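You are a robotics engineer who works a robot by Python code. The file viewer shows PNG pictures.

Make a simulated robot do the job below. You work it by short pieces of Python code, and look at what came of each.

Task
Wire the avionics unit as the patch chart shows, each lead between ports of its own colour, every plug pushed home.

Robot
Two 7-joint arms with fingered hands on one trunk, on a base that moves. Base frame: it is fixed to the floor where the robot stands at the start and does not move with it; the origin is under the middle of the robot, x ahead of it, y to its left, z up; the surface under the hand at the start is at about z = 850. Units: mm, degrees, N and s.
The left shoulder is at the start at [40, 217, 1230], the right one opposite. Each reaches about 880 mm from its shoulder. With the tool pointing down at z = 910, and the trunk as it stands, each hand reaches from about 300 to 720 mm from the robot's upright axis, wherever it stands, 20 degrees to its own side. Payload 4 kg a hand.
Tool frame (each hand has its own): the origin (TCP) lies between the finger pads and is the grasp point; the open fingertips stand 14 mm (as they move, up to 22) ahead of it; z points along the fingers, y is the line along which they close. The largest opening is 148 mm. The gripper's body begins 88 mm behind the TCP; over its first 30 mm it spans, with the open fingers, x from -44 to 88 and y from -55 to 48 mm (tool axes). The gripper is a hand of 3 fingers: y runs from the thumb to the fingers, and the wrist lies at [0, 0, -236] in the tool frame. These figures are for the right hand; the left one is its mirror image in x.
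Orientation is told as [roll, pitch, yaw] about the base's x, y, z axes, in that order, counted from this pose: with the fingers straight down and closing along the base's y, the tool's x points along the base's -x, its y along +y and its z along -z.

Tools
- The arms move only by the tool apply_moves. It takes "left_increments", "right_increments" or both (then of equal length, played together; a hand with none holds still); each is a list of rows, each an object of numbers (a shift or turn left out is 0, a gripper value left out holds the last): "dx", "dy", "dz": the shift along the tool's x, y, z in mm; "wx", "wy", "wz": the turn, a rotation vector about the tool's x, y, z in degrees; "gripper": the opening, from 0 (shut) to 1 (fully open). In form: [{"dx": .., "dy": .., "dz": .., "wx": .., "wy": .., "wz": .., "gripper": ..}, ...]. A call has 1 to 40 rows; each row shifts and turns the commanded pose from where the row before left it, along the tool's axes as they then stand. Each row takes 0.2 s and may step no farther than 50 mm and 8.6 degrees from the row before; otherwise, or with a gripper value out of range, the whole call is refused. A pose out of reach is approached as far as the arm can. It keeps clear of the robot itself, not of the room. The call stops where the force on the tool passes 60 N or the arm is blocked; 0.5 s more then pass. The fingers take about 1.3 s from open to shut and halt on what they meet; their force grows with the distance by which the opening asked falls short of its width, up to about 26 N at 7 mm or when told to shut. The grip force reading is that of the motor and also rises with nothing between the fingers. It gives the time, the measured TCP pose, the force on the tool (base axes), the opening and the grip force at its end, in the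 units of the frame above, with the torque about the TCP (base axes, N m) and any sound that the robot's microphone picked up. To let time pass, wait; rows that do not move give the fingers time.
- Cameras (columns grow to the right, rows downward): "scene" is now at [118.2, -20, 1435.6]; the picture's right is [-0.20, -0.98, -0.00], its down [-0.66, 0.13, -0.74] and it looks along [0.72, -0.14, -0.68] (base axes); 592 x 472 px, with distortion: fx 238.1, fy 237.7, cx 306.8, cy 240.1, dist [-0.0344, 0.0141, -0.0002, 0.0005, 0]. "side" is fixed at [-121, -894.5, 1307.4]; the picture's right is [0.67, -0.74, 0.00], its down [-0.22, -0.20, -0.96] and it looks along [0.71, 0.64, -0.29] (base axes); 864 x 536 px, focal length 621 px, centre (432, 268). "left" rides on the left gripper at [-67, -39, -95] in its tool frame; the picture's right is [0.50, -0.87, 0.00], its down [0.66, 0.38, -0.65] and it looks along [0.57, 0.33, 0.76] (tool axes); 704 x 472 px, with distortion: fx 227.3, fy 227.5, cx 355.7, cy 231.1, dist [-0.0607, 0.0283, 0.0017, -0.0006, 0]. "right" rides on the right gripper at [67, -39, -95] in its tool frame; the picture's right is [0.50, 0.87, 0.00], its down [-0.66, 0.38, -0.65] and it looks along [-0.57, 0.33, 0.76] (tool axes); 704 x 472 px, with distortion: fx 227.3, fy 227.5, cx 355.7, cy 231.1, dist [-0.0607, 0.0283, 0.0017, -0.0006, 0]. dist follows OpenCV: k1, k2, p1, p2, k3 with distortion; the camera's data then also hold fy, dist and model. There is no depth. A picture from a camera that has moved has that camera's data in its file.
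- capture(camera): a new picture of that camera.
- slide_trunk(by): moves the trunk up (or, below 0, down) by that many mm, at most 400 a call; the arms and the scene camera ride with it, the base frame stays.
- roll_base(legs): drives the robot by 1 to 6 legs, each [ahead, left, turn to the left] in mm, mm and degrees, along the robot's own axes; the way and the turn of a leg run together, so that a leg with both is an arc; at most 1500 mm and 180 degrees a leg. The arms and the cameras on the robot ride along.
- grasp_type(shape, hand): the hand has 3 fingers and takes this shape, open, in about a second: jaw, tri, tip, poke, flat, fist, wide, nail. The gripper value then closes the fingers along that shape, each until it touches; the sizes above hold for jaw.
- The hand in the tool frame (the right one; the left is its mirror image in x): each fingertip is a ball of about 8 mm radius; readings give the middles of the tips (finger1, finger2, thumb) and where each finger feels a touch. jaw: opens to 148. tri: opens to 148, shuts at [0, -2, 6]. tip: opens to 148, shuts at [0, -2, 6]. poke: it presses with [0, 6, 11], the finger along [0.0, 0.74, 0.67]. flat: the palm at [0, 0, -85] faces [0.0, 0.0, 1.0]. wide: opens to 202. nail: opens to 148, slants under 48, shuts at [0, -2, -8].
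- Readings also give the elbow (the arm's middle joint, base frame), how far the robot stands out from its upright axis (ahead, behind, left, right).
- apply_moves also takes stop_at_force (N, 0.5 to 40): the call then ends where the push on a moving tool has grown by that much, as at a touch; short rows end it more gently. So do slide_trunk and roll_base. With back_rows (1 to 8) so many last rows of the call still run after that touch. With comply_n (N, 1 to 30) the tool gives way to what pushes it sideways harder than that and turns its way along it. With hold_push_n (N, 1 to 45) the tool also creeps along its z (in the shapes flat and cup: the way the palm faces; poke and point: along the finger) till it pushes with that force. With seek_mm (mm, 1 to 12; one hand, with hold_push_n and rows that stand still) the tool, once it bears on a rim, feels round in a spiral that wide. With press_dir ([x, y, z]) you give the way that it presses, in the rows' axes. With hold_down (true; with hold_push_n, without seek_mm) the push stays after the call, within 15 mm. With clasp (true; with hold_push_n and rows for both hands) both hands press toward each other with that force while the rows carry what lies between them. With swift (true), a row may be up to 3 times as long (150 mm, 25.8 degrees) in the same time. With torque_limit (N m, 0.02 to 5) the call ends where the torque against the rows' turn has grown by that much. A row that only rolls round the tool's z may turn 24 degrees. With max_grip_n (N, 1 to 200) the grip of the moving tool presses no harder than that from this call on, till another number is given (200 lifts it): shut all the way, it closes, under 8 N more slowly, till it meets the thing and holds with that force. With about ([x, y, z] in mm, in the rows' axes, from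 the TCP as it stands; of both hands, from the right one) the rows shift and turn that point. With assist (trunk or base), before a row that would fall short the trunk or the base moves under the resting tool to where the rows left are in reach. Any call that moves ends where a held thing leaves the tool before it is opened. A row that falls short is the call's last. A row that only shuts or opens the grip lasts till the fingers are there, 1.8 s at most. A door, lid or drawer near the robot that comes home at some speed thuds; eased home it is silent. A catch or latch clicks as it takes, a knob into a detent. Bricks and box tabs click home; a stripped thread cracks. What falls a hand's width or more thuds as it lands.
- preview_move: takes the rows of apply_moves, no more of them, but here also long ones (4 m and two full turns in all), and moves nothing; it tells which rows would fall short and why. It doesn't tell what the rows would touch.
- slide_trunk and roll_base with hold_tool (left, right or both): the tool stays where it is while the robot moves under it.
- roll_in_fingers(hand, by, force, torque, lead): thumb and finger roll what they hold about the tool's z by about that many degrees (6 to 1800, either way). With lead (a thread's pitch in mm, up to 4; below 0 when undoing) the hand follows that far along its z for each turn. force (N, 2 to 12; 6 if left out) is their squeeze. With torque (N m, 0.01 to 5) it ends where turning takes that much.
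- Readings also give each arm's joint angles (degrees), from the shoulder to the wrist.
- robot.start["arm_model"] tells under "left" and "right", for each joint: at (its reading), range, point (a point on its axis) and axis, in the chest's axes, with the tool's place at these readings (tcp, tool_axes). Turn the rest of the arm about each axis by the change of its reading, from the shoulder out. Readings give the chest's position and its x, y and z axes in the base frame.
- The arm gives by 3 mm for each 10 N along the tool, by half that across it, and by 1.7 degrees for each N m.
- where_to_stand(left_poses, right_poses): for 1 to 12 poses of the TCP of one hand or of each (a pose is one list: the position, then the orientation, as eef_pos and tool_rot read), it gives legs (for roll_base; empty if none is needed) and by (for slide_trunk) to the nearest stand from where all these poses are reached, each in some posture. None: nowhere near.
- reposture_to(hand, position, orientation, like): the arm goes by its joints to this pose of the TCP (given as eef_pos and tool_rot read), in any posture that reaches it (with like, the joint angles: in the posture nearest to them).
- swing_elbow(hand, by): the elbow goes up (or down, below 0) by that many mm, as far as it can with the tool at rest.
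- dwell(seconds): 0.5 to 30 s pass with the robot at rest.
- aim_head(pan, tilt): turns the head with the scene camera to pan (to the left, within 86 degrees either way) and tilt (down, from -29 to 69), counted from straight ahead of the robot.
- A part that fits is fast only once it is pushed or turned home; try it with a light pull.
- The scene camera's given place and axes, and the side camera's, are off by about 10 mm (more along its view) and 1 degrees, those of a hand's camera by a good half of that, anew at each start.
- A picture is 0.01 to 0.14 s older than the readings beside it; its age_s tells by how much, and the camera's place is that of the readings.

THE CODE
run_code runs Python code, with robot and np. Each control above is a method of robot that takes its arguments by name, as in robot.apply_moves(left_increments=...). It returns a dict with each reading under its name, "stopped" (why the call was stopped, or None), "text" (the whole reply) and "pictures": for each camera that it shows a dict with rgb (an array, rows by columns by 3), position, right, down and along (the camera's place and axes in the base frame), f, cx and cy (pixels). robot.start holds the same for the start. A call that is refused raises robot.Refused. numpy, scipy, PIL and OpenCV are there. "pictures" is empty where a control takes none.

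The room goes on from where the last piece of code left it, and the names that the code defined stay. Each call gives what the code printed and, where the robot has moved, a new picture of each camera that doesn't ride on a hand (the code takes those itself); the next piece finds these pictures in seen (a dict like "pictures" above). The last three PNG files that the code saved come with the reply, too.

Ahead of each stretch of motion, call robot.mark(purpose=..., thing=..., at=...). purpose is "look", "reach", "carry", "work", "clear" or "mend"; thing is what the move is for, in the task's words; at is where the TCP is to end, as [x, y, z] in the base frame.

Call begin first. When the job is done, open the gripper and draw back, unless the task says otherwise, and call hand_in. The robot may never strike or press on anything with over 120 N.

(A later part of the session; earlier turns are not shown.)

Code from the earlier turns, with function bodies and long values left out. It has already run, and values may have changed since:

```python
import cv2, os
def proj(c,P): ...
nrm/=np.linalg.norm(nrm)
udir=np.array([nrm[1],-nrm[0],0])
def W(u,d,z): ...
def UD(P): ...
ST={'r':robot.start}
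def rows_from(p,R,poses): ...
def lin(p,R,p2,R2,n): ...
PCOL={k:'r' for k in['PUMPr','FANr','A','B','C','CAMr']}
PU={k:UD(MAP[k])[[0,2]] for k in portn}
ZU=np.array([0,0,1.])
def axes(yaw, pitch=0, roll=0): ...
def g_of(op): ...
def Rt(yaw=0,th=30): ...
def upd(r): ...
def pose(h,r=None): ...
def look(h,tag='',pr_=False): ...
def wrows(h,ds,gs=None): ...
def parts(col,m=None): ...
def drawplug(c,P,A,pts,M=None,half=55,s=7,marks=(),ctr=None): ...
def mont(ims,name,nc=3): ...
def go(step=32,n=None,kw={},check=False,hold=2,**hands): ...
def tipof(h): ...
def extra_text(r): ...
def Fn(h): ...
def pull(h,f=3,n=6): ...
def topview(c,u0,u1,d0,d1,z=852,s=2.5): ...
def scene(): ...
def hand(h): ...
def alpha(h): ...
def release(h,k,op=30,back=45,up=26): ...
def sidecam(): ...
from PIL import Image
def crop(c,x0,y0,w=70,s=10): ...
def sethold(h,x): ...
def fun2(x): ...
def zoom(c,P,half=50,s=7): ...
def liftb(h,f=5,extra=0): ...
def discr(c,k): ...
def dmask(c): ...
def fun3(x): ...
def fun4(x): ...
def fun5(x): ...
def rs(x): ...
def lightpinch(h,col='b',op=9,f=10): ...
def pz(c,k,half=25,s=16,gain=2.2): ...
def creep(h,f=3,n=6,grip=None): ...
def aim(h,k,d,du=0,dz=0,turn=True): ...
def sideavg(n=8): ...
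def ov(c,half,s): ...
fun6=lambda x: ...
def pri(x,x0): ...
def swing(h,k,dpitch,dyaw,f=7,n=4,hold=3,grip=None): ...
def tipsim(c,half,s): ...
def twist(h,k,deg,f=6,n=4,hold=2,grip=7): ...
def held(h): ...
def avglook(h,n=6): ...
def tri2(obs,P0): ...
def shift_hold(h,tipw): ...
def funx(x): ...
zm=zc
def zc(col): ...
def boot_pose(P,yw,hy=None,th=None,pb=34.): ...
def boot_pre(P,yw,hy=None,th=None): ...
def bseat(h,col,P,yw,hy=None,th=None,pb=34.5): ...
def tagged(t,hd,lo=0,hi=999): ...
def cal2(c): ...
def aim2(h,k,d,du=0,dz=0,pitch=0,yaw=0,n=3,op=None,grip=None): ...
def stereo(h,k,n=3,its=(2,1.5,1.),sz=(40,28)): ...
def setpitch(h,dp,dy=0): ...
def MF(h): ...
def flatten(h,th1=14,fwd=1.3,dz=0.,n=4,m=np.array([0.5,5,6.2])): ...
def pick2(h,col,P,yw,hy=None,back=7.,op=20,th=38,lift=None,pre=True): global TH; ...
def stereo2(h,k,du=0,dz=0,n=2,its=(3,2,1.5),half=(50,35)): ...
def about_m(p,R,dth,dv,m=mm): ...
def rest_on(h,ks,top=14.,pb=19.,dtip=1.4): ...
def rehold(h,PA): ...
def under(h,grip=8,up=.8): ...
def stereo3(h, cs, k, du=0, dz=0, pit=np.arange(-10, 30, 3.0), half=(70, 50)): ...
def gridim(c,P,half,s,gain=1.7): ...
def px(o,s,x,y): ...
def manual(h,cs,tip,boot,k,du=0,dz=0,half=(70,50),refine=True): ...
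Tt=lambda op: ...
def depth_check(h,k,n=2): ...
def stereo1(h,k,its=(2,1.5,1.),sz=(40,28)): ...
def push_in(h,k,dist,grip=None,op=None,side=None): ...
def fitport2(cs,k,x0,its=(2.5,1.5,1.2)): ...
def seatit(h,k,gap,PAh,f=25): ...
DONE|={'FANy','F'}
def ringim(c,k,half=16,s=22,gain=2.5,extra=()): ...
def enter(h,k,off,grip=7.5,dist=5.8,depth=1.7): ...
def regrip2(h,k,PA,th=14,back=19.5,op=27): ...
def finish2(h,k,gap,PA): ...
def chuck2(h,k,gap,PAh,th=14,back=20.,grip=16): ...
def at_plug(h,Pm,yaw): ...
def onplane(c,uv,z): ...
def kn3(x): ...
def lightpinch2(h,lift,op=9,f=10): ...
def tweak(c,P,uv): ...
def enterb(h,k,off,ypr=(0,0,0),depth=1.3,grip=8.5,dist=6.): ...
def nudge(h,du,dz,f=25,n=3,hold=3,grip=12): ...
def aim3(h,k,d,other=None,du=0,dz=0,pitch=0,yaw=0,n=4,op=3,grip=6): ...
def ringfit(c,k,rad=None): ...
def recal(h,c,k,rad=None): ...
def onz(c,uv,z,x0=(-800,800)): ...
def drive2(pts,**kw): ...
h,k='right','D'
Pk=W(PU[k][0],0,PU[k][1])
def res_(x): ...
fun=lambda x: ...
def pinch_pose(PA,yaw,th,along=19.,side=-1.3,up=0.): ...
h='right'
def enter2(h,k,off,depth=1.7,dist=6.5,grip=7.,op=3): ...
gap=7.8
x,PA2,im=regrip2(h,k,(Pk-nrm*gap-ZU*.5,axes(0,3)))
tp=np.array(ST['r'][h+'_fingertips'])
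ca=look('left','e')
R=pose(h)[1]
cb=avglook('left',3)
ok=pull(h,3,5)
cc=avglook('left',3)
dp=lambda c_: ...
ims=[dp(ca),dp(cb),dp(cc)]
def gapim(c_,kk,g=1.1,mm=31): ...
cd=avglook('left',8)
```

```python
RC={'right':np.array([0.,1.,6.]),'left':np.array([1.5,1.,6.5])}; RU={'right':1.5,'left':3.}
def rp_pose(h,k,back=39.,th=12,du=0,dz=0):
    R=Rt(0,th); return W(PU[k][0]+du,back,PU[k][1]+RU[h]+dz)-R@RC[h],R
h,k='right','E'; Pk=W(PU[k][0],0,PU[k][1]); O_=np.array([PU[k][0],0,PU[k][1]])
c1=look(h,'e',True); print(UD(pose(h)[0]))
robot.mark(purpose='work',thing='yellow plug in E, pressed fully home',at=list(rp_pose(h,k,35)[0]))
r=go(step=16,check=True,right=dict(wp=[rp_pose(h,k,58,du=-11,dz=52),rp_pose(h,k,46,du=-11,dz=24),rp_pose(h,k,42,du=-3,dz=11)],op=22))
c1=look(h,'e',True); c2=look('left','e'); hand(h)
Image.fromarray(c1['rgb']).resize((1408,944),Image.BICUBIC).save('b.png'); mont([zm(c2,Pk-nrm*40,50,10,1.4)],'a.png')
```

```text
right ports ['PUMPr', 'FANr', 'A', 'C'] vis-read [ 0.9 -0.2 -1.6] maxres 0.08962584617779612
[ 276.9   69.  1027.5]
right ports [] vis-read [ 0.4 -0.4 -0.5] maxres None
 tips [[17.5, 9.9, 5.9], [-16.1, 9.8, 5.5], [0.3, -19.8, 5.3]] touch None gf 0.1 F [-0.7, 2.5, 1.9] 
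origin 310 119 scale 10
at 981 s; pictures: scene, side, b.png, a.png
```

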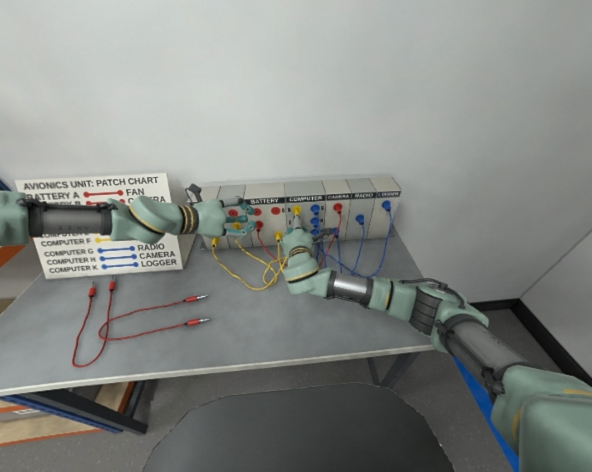

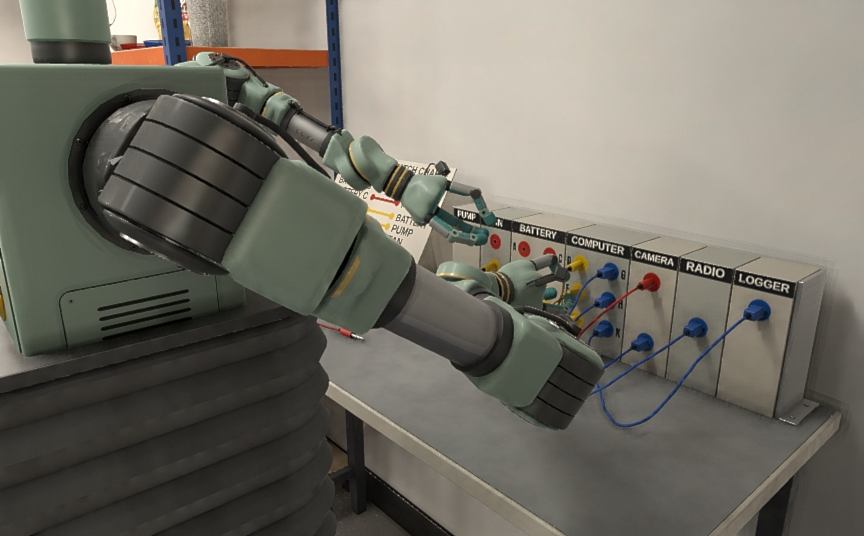

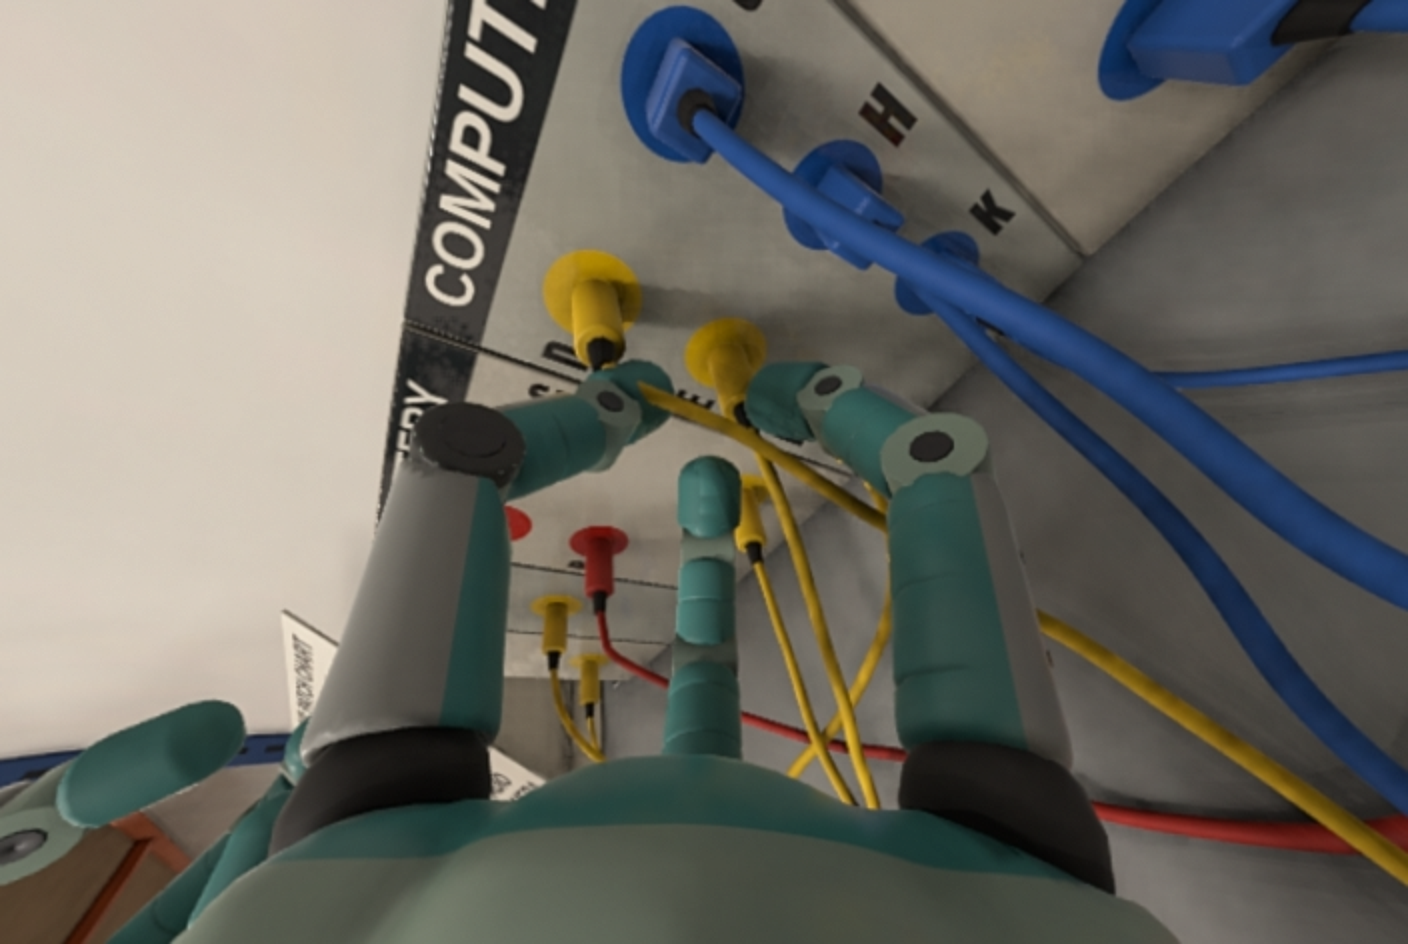

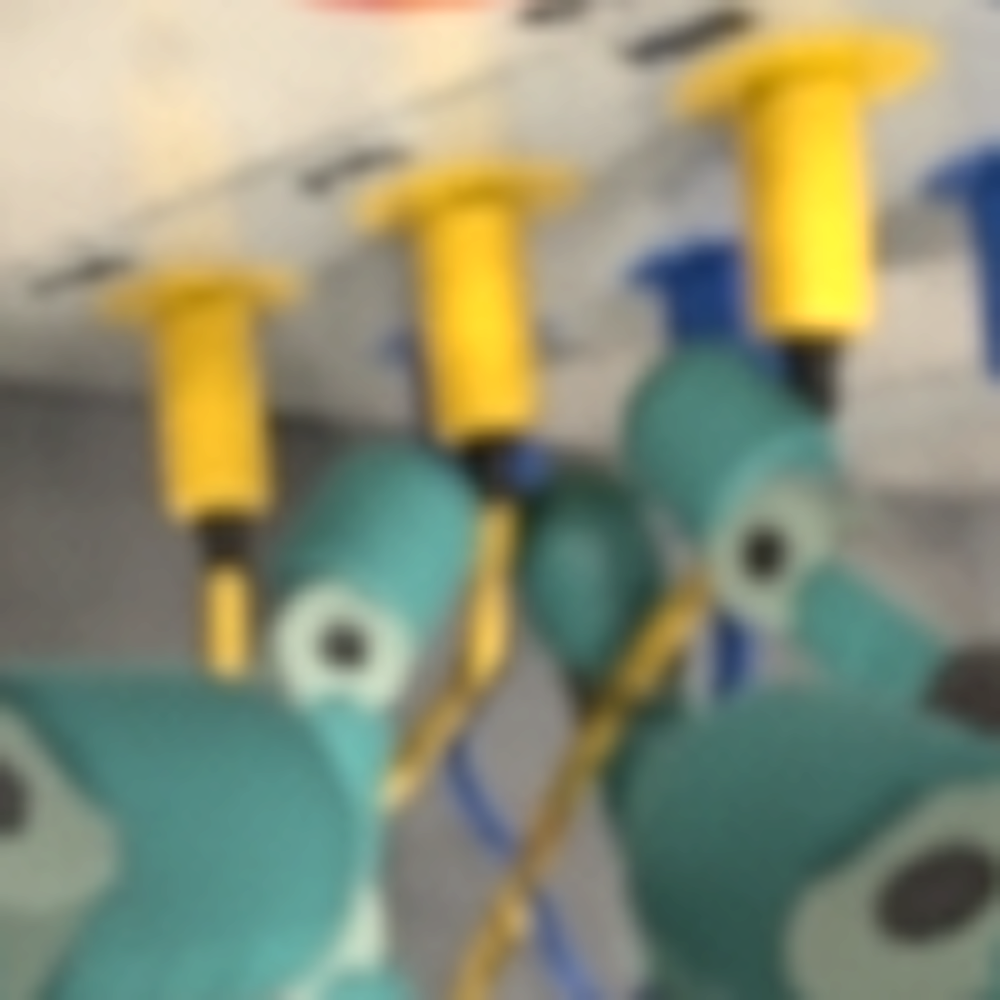

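```python
def repress(h,k,f=15,n=5,th=12):
    p0,R0=pose(h); p,R=rp_pose(h,k,38.5,th)
    ps=lin(p0,R0,p,R,2)+[(p,R,g_of(5)),(p,R)]
    r=upd(robot.apply_moves(**{h+'_increments':rows_from(p0,R0,ps)},max_grip_n=12)); print('ring F',Fn(h)); hand(h); d0=UD(pose(h)[0])[1]
    r=upd(robot.apply_moves(**{h+'_increments':[dict(dx=0.) for _ in range(n)]},hold_push_n=f,press_dir=[float(v) for v in R.T@nrm]))
    print('press F',Fn(h),'went',round(d0-UD(pose(h)[0])[1],1),'ring centre d',UD(pose(h)[0]+R@RC[h])[1].round(1),extra_text(r)); hand(h)
repress(h,k)
c2=avglook('left',2); mont([gapim(c2,'E'),gapim(c2,'D')],'a.png')
```

```text
ring F [-0.7 -0.  -0.2]
 tips [[8.3, 4.3, 3.0], [-7.5, 4.2, 4.0], [-1.2, -9.1, 4.8]] touch [[3.2, 1.4, 5.2], [-3.5, 1.2, 6.0], [0.2, -3.5, 6.3]] gf 10.1 F [0.1, 0.7, -0.2] 
press F [-1.6 12.9  1.2] went 2.9 ring centre d 35.3 []
 tips [[7.0, 4.9, 3.4], [-8.4, 5.0, 5.6], [-0.6, -8.7, 3.7]] touch [[2.8, 2.6, 4.3], [-2.9, 2.3, 5.5], [0.0, -4.0, 8.4]] gf 8.7 F [-12.6, 3.2, 1.2]
at 984 s; pictures: scene, side, a.png
```

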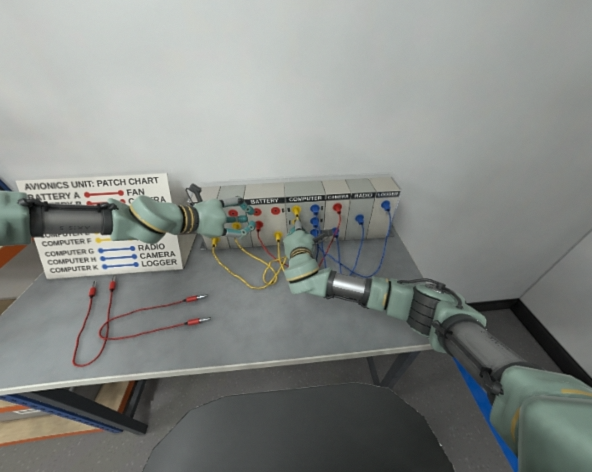

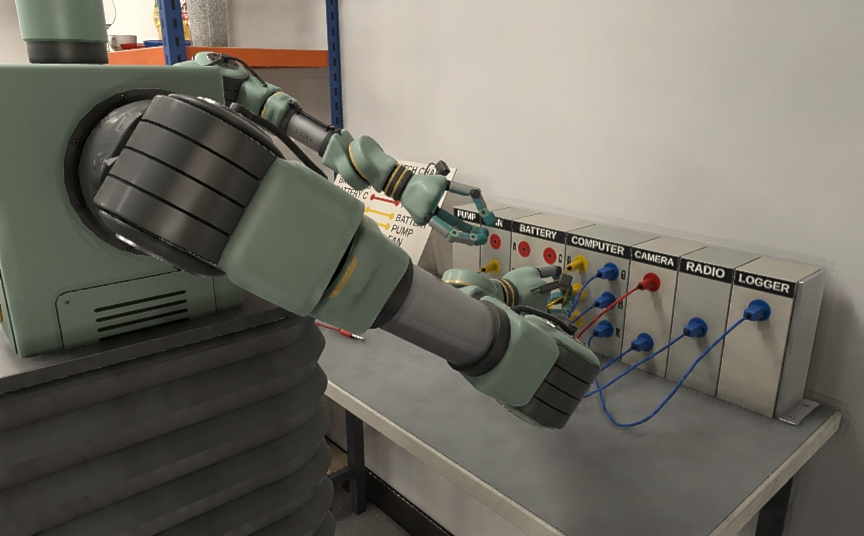

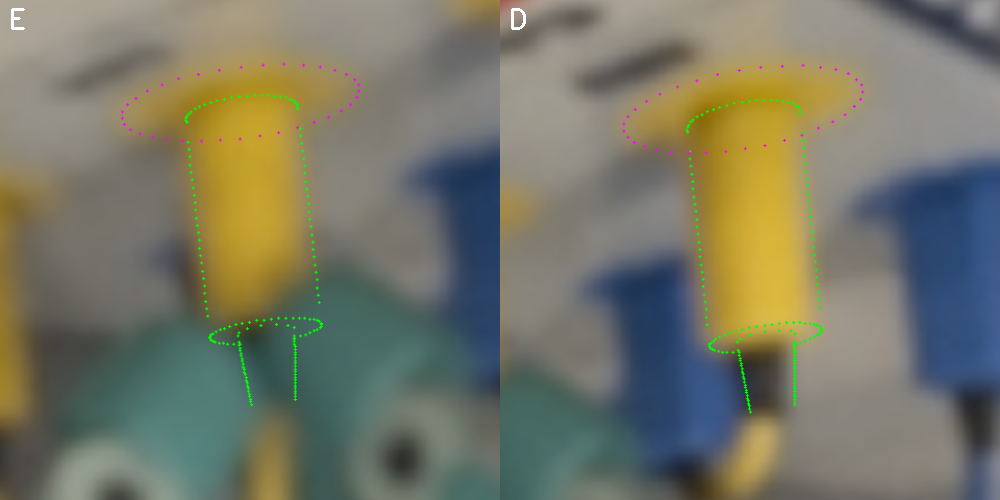

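```python
def unpress(h,f=13):
    # first rows of the next move: ease off, then open
    p,R=pose(h); return [(p-nrm*f*.35,R),(p-nrm*f*.35,R,g_of(22))]
def to_next(h,wp,step=16,f=13,hold=2,op=22):
    r=upd(robot.apply_moves(**{h+'_increments':wrows(h,[-nrm*f*.2,-nrm*f*.15,0*ZU],[None,None,g_of(op)])}))
    return go(step=step,check=True,hold=hold,**{h:dict(wp=wp)})
k='F'; Pk=W(PU[k][0],0,PU[k][1]); O_=np.array([PU[k][0],0,PU[k][1]])
robot.mark(purpose='work',thing='yellow plug in F, pressed fully home',at=list(rp_pose(h,k,35)[0]))
r=to_next(h,[rp_pose(h,k,56,du=7,dz=47),rp_pose(h,k,60,du=10,dz=25),rp_pose(h,k,56,du=2,dz=5),rp_pose(h,k,45,du=0,dz=1)])
c1=look(h,'e',True); c2=look('left','e'); hand(h)
Image.fromarray(c1['rgb']).resize((1408,944),Image.BICUBIC).save('b.png'); mont([gapim(c2,kk) for kk in 'DEF'],'a.png')
```

```text
right ports ['FANr', 'A', 'C'] vis-read [ 1.7 -0.2 -1.7] maxres 0.33493316727731326
 tips [[13.5, 6.8, 4.5], [-11.6, 6.3, 6.3], [0.5, -15.4, 5.4]] touch None gf 0.9 F [-2.0, -0.1, -0.8]
at 988 s; pictures: scene, side, b.png, a.png
```

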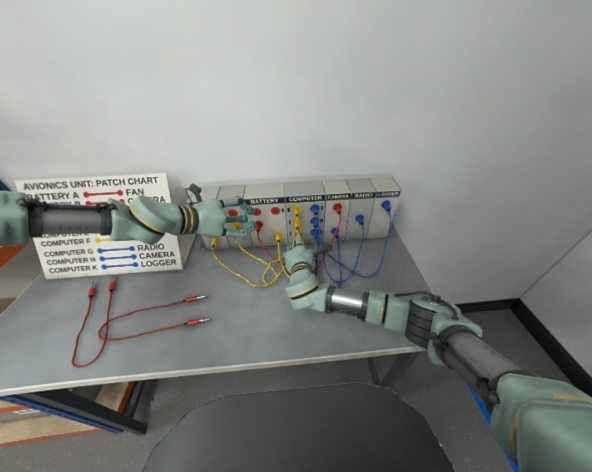

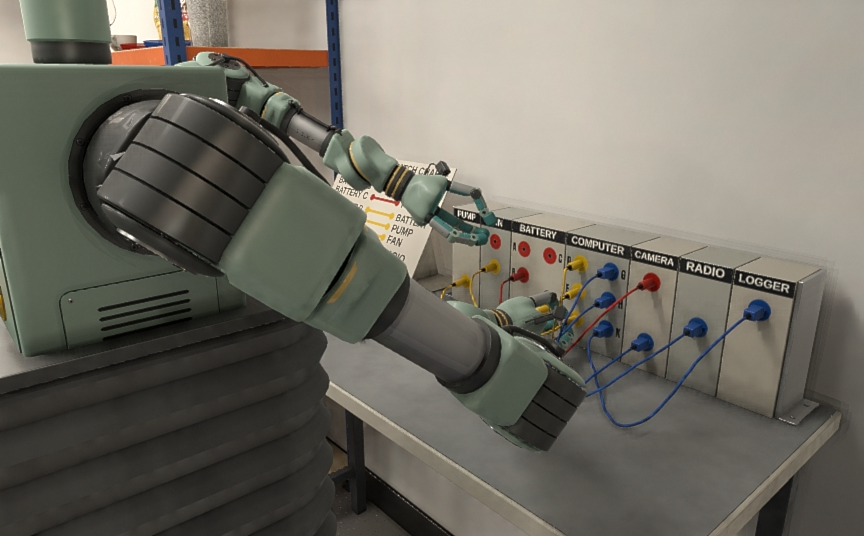

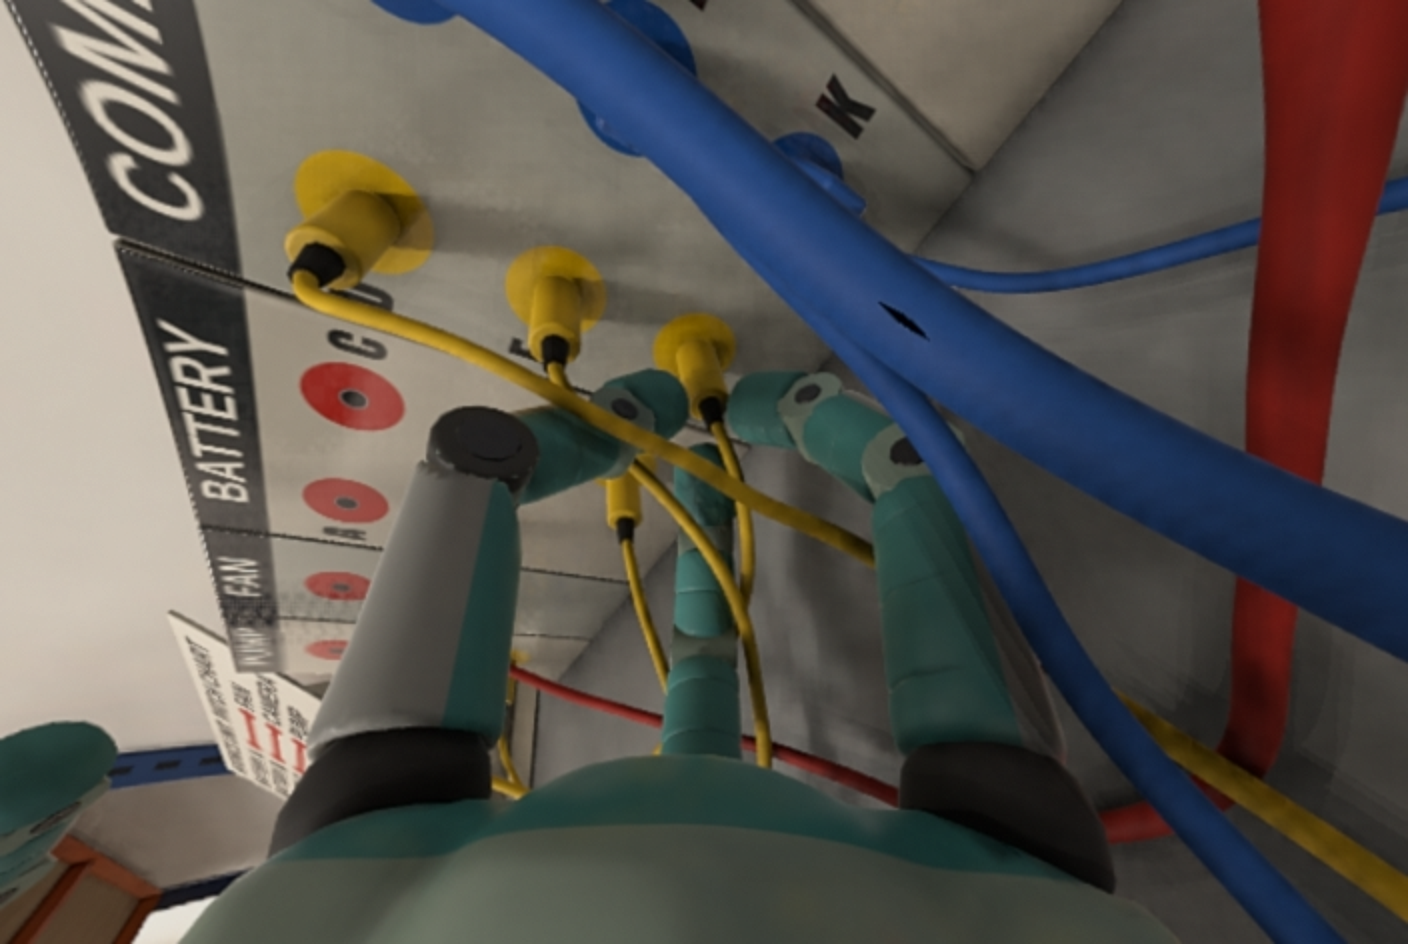

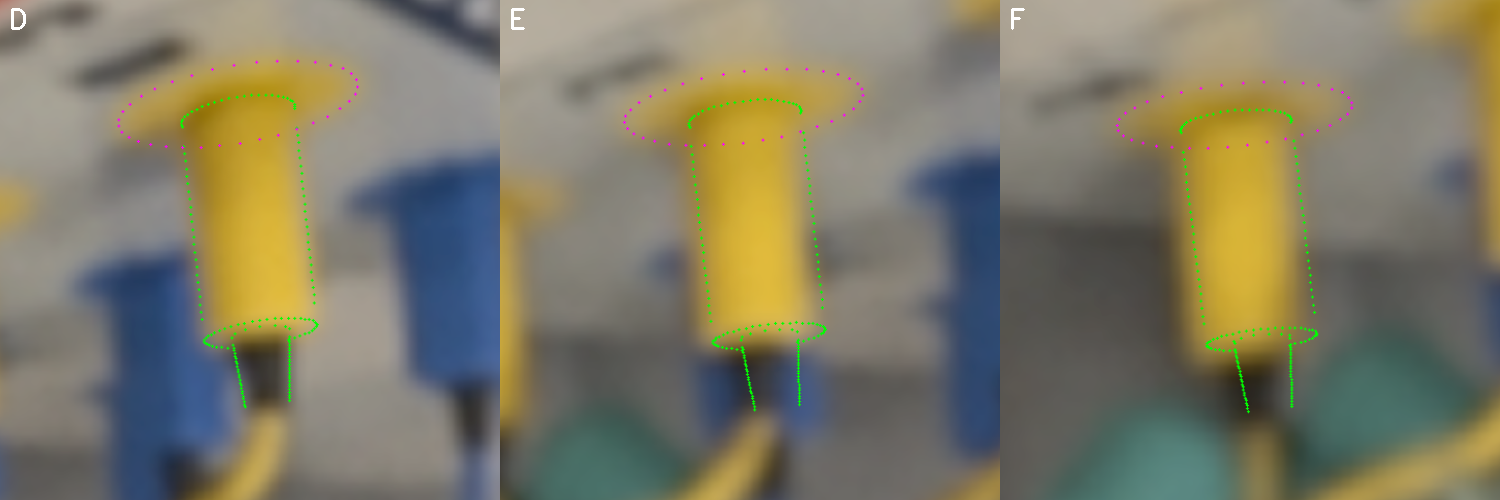

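```python
repress(h,k,f=16)
c2=avglook('left',2); mont([gapim(c2,kk) for kk in 'DEF'],'a.png')
```

```text
ring F [ 0.1  1.  -0.3]
 tips [[7.7, 3.1, 4.9], [-9.1, 2.9, 4.0], [-0.3, -8.3, 2.2]] touch [[2.9, 0.6, 4.2], [-3.6, 1.9, 4.0], [0.8, -3.2, 4.9]] gf 11.8 F [-1.0, 0.0, -0.3] 
press F [ 2.  14.   0.2] went 4.5 ring centre d 34.1 []
 tips [[8.2, 3.3, 3.3], [-8.0, 2.5, 3.6], [-0.3, -8.3, 2.2]] touch [[4.0, 2.1, 6.3], [-3.0, 1.7, 4.1], [-0.3, -2.8, 5.1]] gf 12.1 F [-14.1, -0.3, 0.2]
at 991 s; pictures: scene, side, a.png
```

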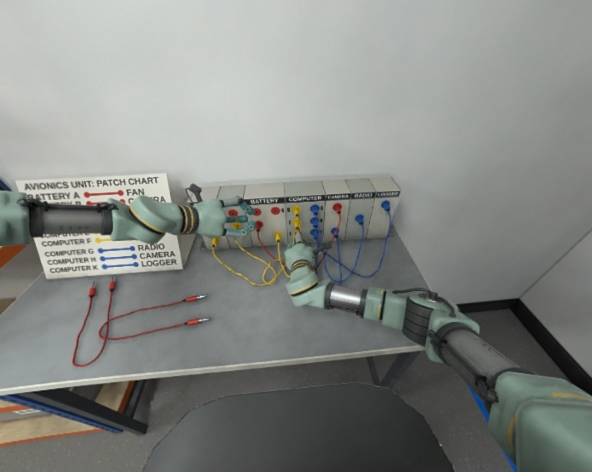

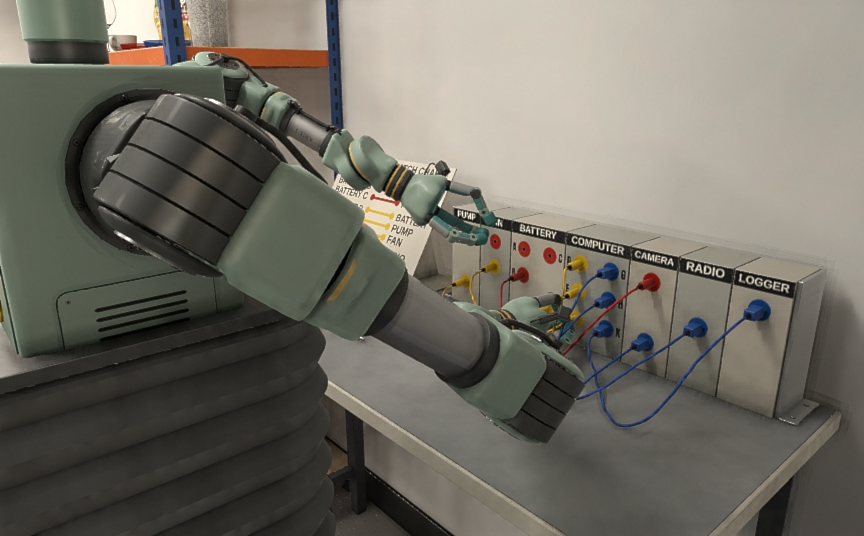

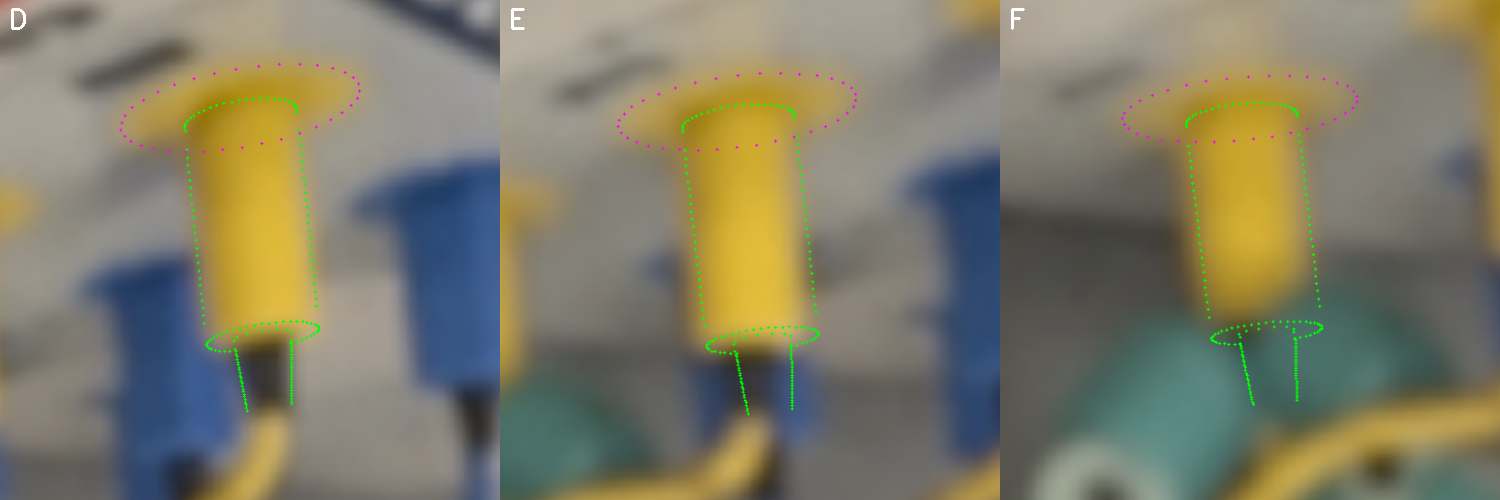

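```python
def letgo(h,f=14,op=24):
    r=upd(robot.apply_moves(**{h+'_increments':wrows(h,[-nrm*f*.17,-nrm*f*.13])+[dict(gripper=g_of(op))]})); hand(h)
robot.mark(purpose='clear',thing='yellow plug in F',at=list(W(335,110,1050)))
letgo(h)
r=go(step=22,check=True,hold=0,right=dict(wp=[rp_pose(h,'F',62,dz=10),rp_pose(h,'F',85,dz=60),rp_pose(h,'F',100,th=22,dz=125),(W(340,110,1052),Rt(42,34))]))
h,k='left','BATy'; Pk=W(PU[k][0],0,PU[k][1]); O_=np.array([PU[k][0],0,PU[k][1]])
robot.mark(purpose='work',thing='yellow plug in BATTERY, pressed fully home',at=list(rp_pose(h,k,35)[0]))
r=go(step=28,check=True,left=dict(wp=[(W(185,80,985),Rt(-15,18)),rp_pose(h,k,48,dz=25,th=13),rp_pose(h,k,44,dz=3)],op=22))
c1=look(h,'e',True); c2=look('right','e',True); hand(h)
Image.fromarray(c1['rgb']).resize((1408,944),Image.BICUBIC).save('b.png'); mont([gapim(c2,kk) for kk in ['D','E','F','BATy','G','H']],'a.png')
```

```text
tips [[14.1, 7.4, 3.9], [-17.2, 9.1, 3.7], [0.5, -17.4, 5.7]] touch None gf 11.6 F [-2.2, -0.1, -0.6] 
left ports ['C'] vis-read [-0.6 -1.1 -0.1] maxres 0.0355464749134029
right ports ['FANr', 'A', 'C'] vis-read [ 1.3 -2.  -1.3] maxres 0.19190085592549622
 tips [[-17.2, 8.7, 5.8], [16.3, 8.5, 6.5], [-0.4, -18.8, 6.2]] touch None gf 0.1 F [0.5, 0.2, 1.7] pop
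at 1004 s; pictures: scene, side, b.png, a.png
```

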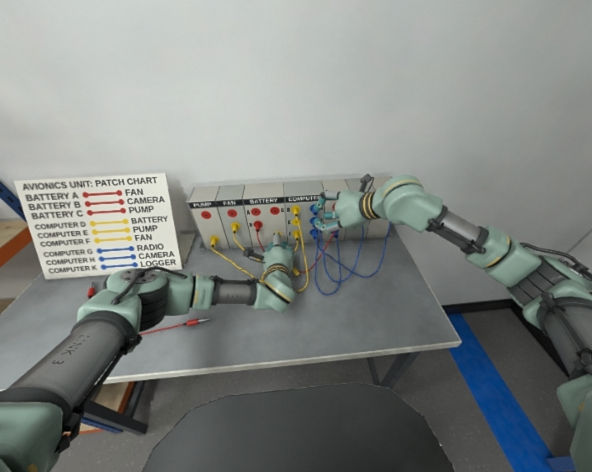

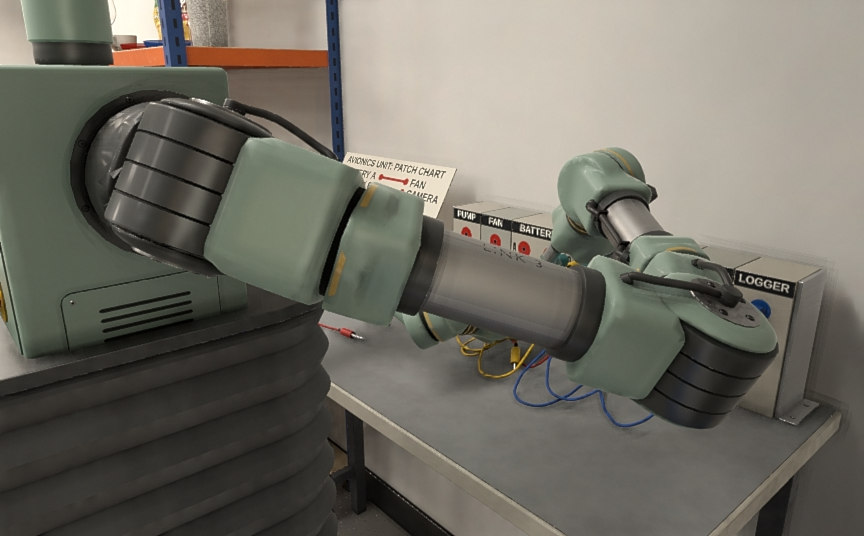

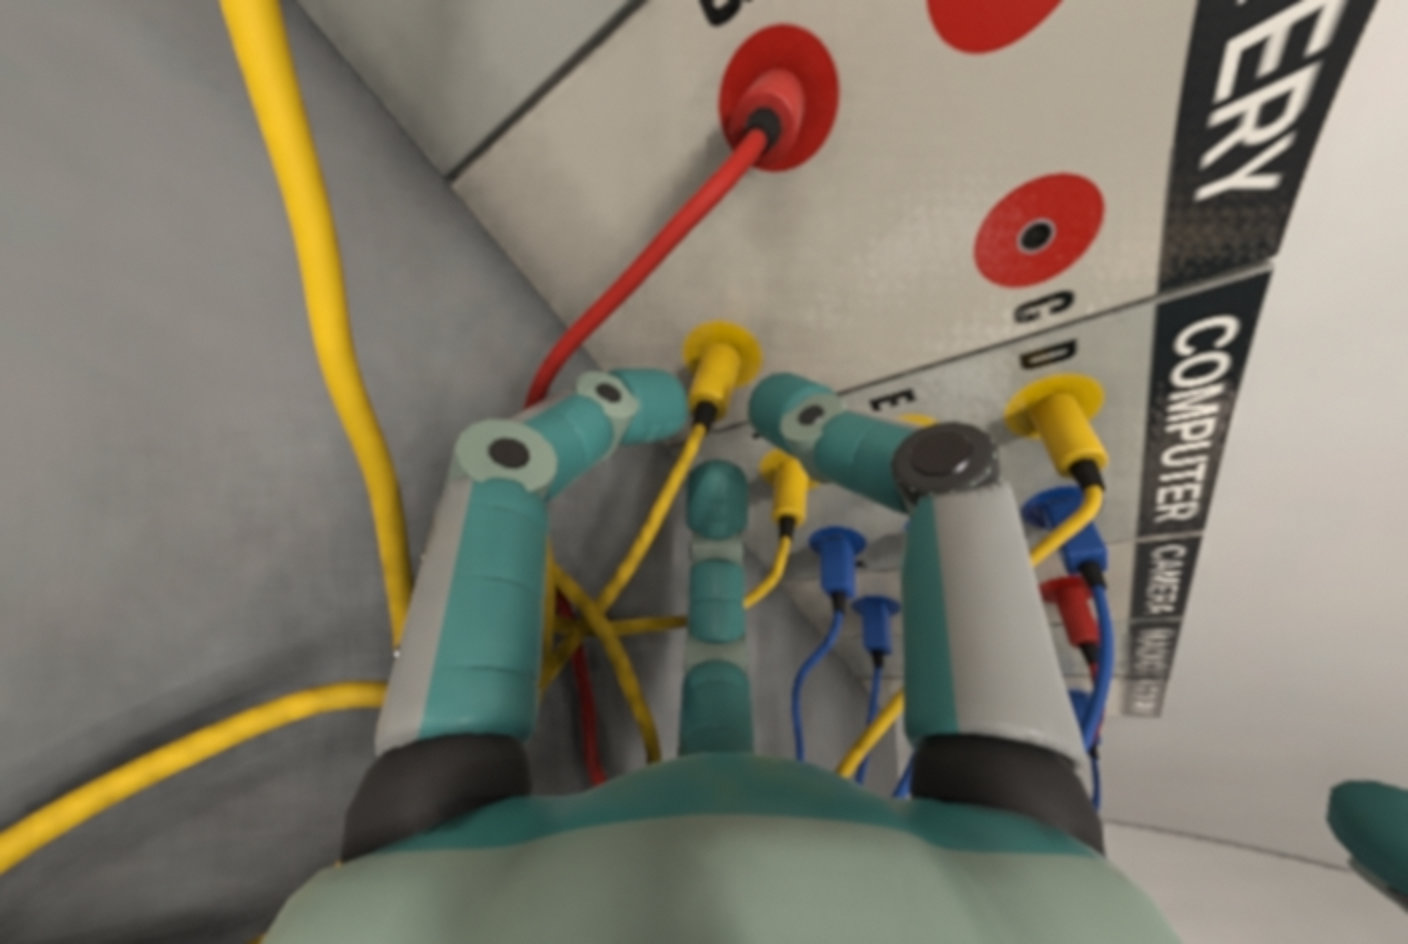

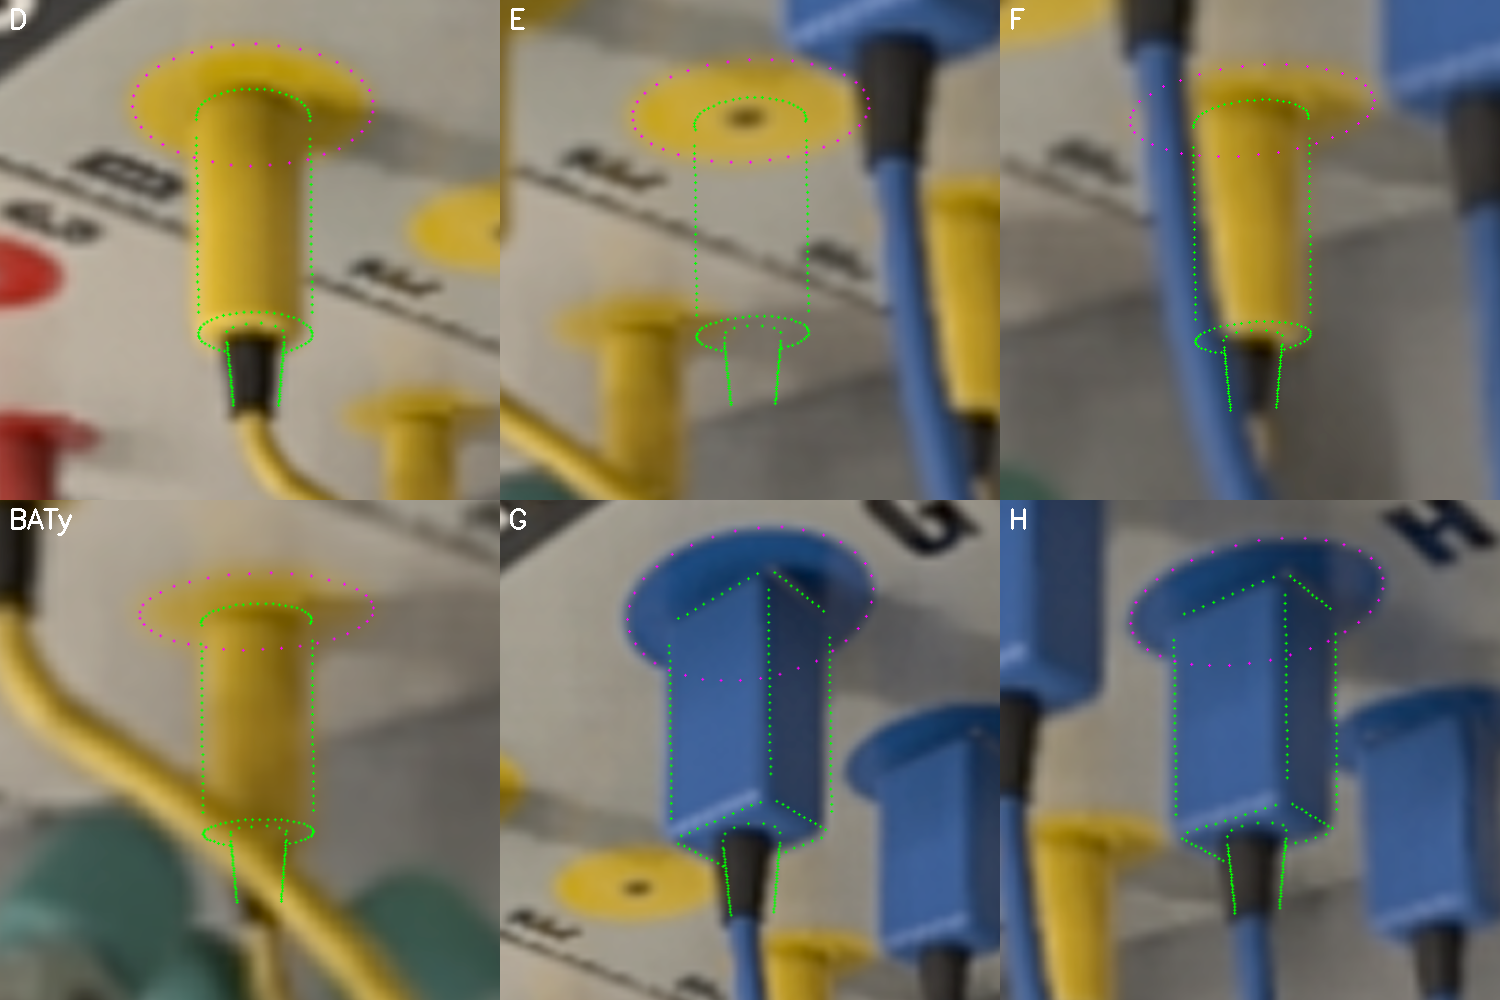

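```python
DONE.discard('E')
c2=avglook('right',3); cs=scene(); sd=sidecam()
Image.fromarray(c2['rgb']).resize((1408,944),Image.BICUBIC).save('a.png')
mont([zm(cs,W(270,130,870),60,6,1.3),zm(sd,W(270,130,870),90,4,1.3)],'b.png',2)
print(ST['r']['text'])
```

```text
origin 237 207 scale 6
origin 432 262 scale 4
t: 1003.9
left_eef_pos: [757.1, -339.2, 906.8]
left_tool_rot: [-78.2, -0.4, 82.9]
left_wrist_force: [0.5, 0.2, 1.7]
left_mean force: [-0.02, 0.11, 0.53]
left_moment: [0.01, 0.01, 0.0]
left_opening: 21.8
left_finger_force: 0.1
left_shape: jaw
left_fingertips: [[-17.2, 8.7, 5.8], [16.3, 8.5, 6.5], [-0.4, -18.8, 6.2]]
left_joint angles: [68.0, 12.0, -109.0, 81.8, 11.8, -88.9, -40.9]
left_elbow: [475.1, -65.6, 1085.0]
right_eef_pos: [683.2, -461.1, 1053.7]
right_tool_rot: [-56.1, -0.3, 124.9]
right_wrist_force: [0.2, 0.9, -0.4]
right_mean force: [0.03, 0.23, -0.13]
right_moment: [-0.01, 0.03, -0.02]
right_opening: 23.9
right_finger_force: 0.1
right_shape: jaw
right_fingertips: [[16.8, 9.5, 6.2], [-17.3, 10.4, 6.7], [0.0, -19.3, 6.5]]
right_joint angles: [62.7, 41.2, -57.7, 105.7, 75.7, -62.1, -146.5]
right_elbow: [319.7, -753.5, 1111.5]
left joints allow a turn about the tool's z of: [160.0, -240.0]
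trunk travel left (down, up): [-402.0, 104.0]
robot x, y, heading: [73.9, -278.5, -7.1]
stands out: [708.0, 276.0, 337.0, 517.0]
chest position: [77.8, -281.8, 1229.7]
chest axes: [[0.9919, -0.1269, -0.0048], [0.1269, 0.9919, 0.0009], [0.0047, -0.0015, 1.0]]
head pan, tilt: [-5.0, 41.9]
heard: pop
at 1004 s; pictures: a.png, b.png
```

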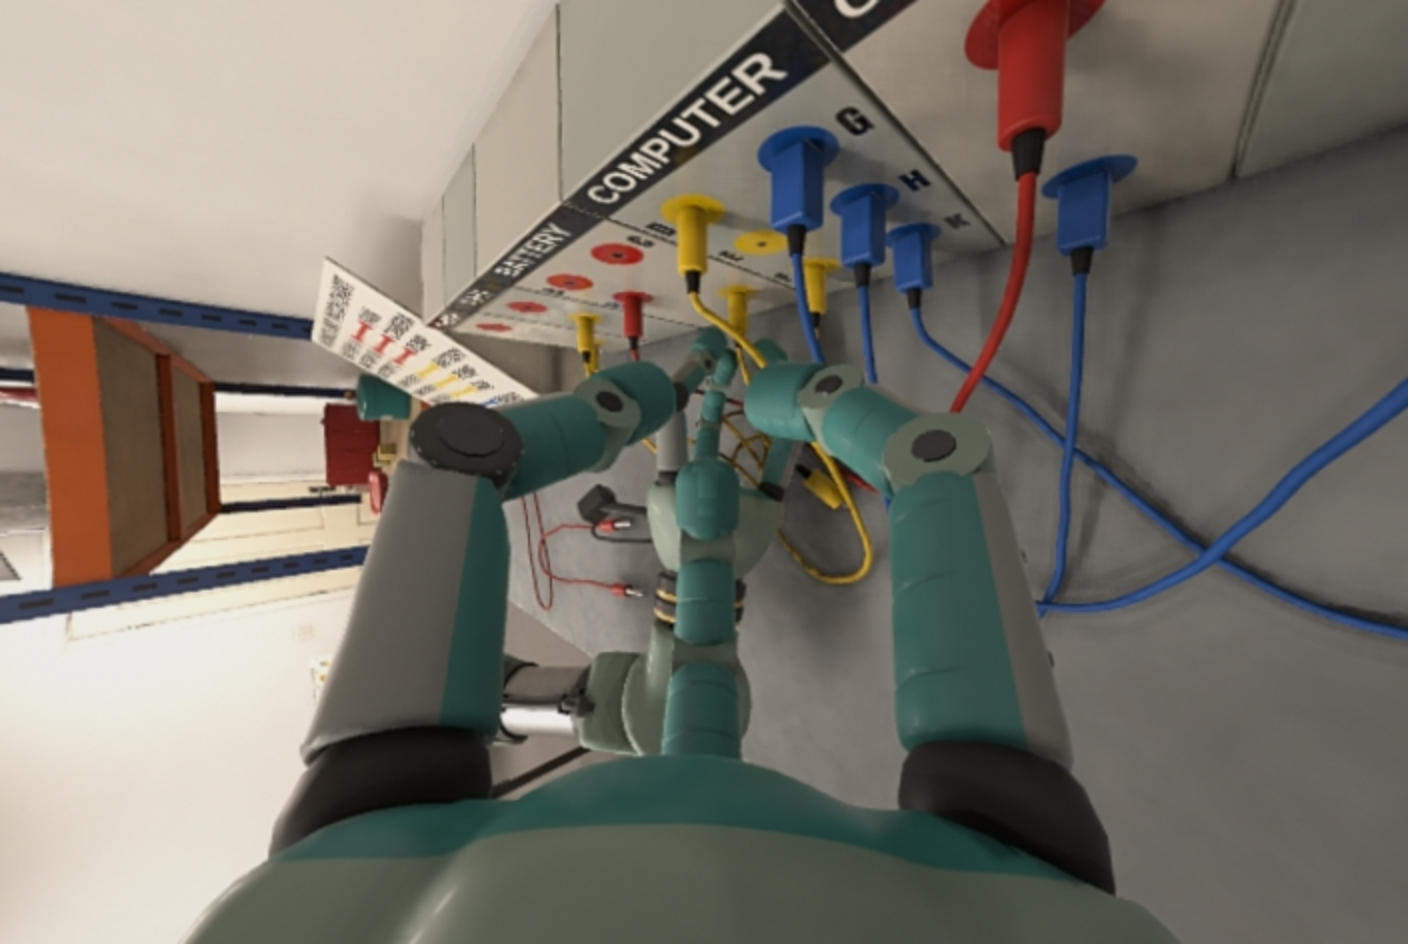

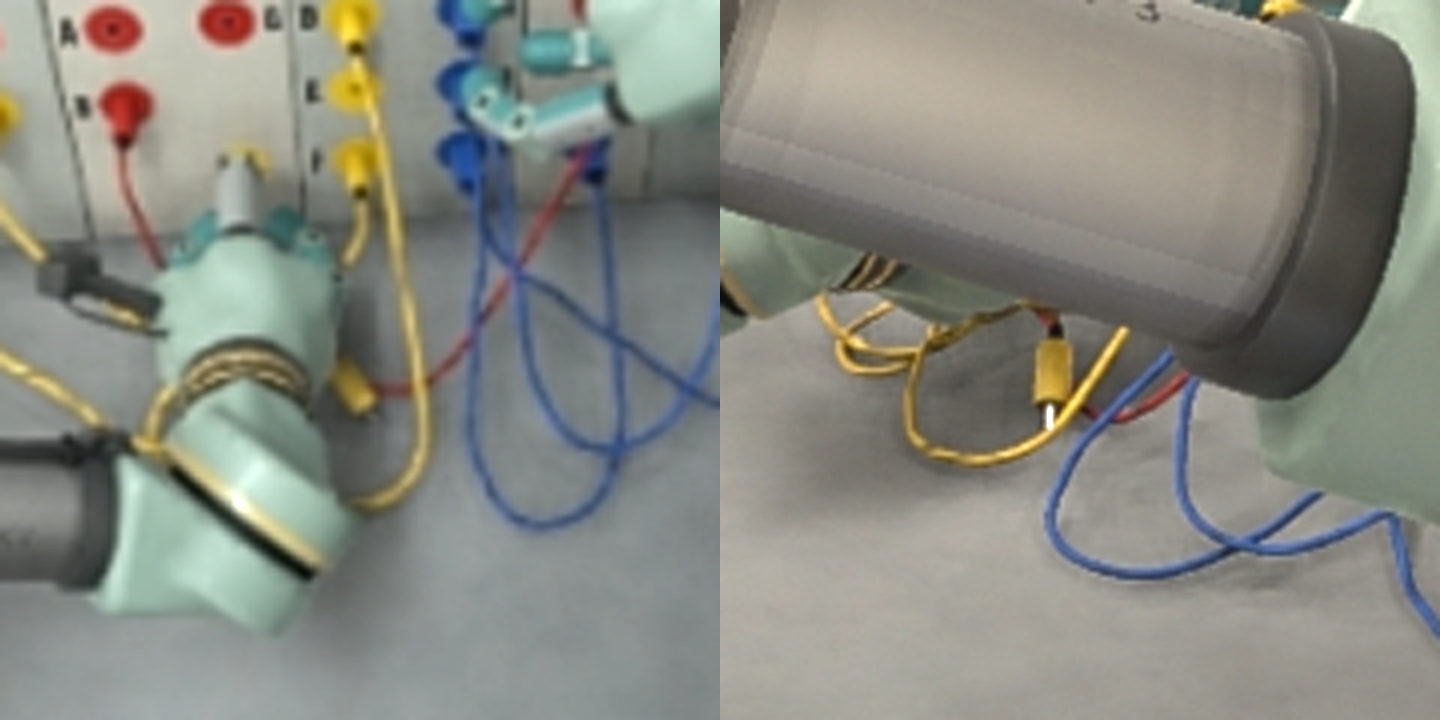

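```python
c1=look('left','e')
repress('left','BATy',f=16)
robot.mark(purpose='clear',thing='yellow plug in BATTERY',at=list(W(190,100,1010)))
letgo('left')
r=go(step=20,check=True,kw=dict(stop_at_force=6),left=dict(wp=[rp_pose('left','BATy',48,dz=12),rp_pose('left','BATy',62,dz=50,th=16),(W(185,95,1010),Rt(-25,30))]))
hand('left'); print(extra_text(r))
c1=avglook('left',2); c2=avglook('right',2); cs=scene()
Image.fromarray(c1['rgb']).resize((1408,944),Image.BICUBIC).save('a.png')
Image.fromarray(c2['rgb']).resize((1408,944),Image.BICUBIC).save('b.png')
mont([topview(cs,-50,450,0,330,z=856,s=2.8)],'c.png')
```

```text
ring F [ 0.1 -1.9  0.1]
 tips [[-7.7, 3.7, 3.8], [8.4, 3.9, 4.2], [-0.1, -8.4, 3.6]] touch [[-2.3, 0.5, 5.2], [3.0, 1.9, 5.1], [-0.8, -1.7, 4.6]] gf 11.9 F [1.9, -0.3, 0.1] 
press F [-0.5 15.5  1.4] went 3.9 ring centre d 35.8 []
 tips [[-7.7, 3.7, 3.8], [8.0, 5.5, 5.1], [0.4, -7.7, 5.0]] touch [[-2.1, 1.7, 4.0], [3.0, 2.3, 5.4], [-0.1, -2.4, 5.4]] gf 9.3 F [-15.3, 2.4, 1.4] 
 tips [[-20.0, 11.3, 5.8], [17.2, 10.4, 6.0], [0.0, -20.9, 6.0]] touch None gf 0.0 F [-0.8, 0.0, 0.8] 
 tips [[-16.7, 11.2, 6.4], [17.2, 10.4, 6.0], [0.0, -20.9, 6.0]] touch None gf 0.0 F [0.5, -0.5, 0.1] 
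[]
at 1016 s; pictures: scene, side, a.png, b.png, c.png
```

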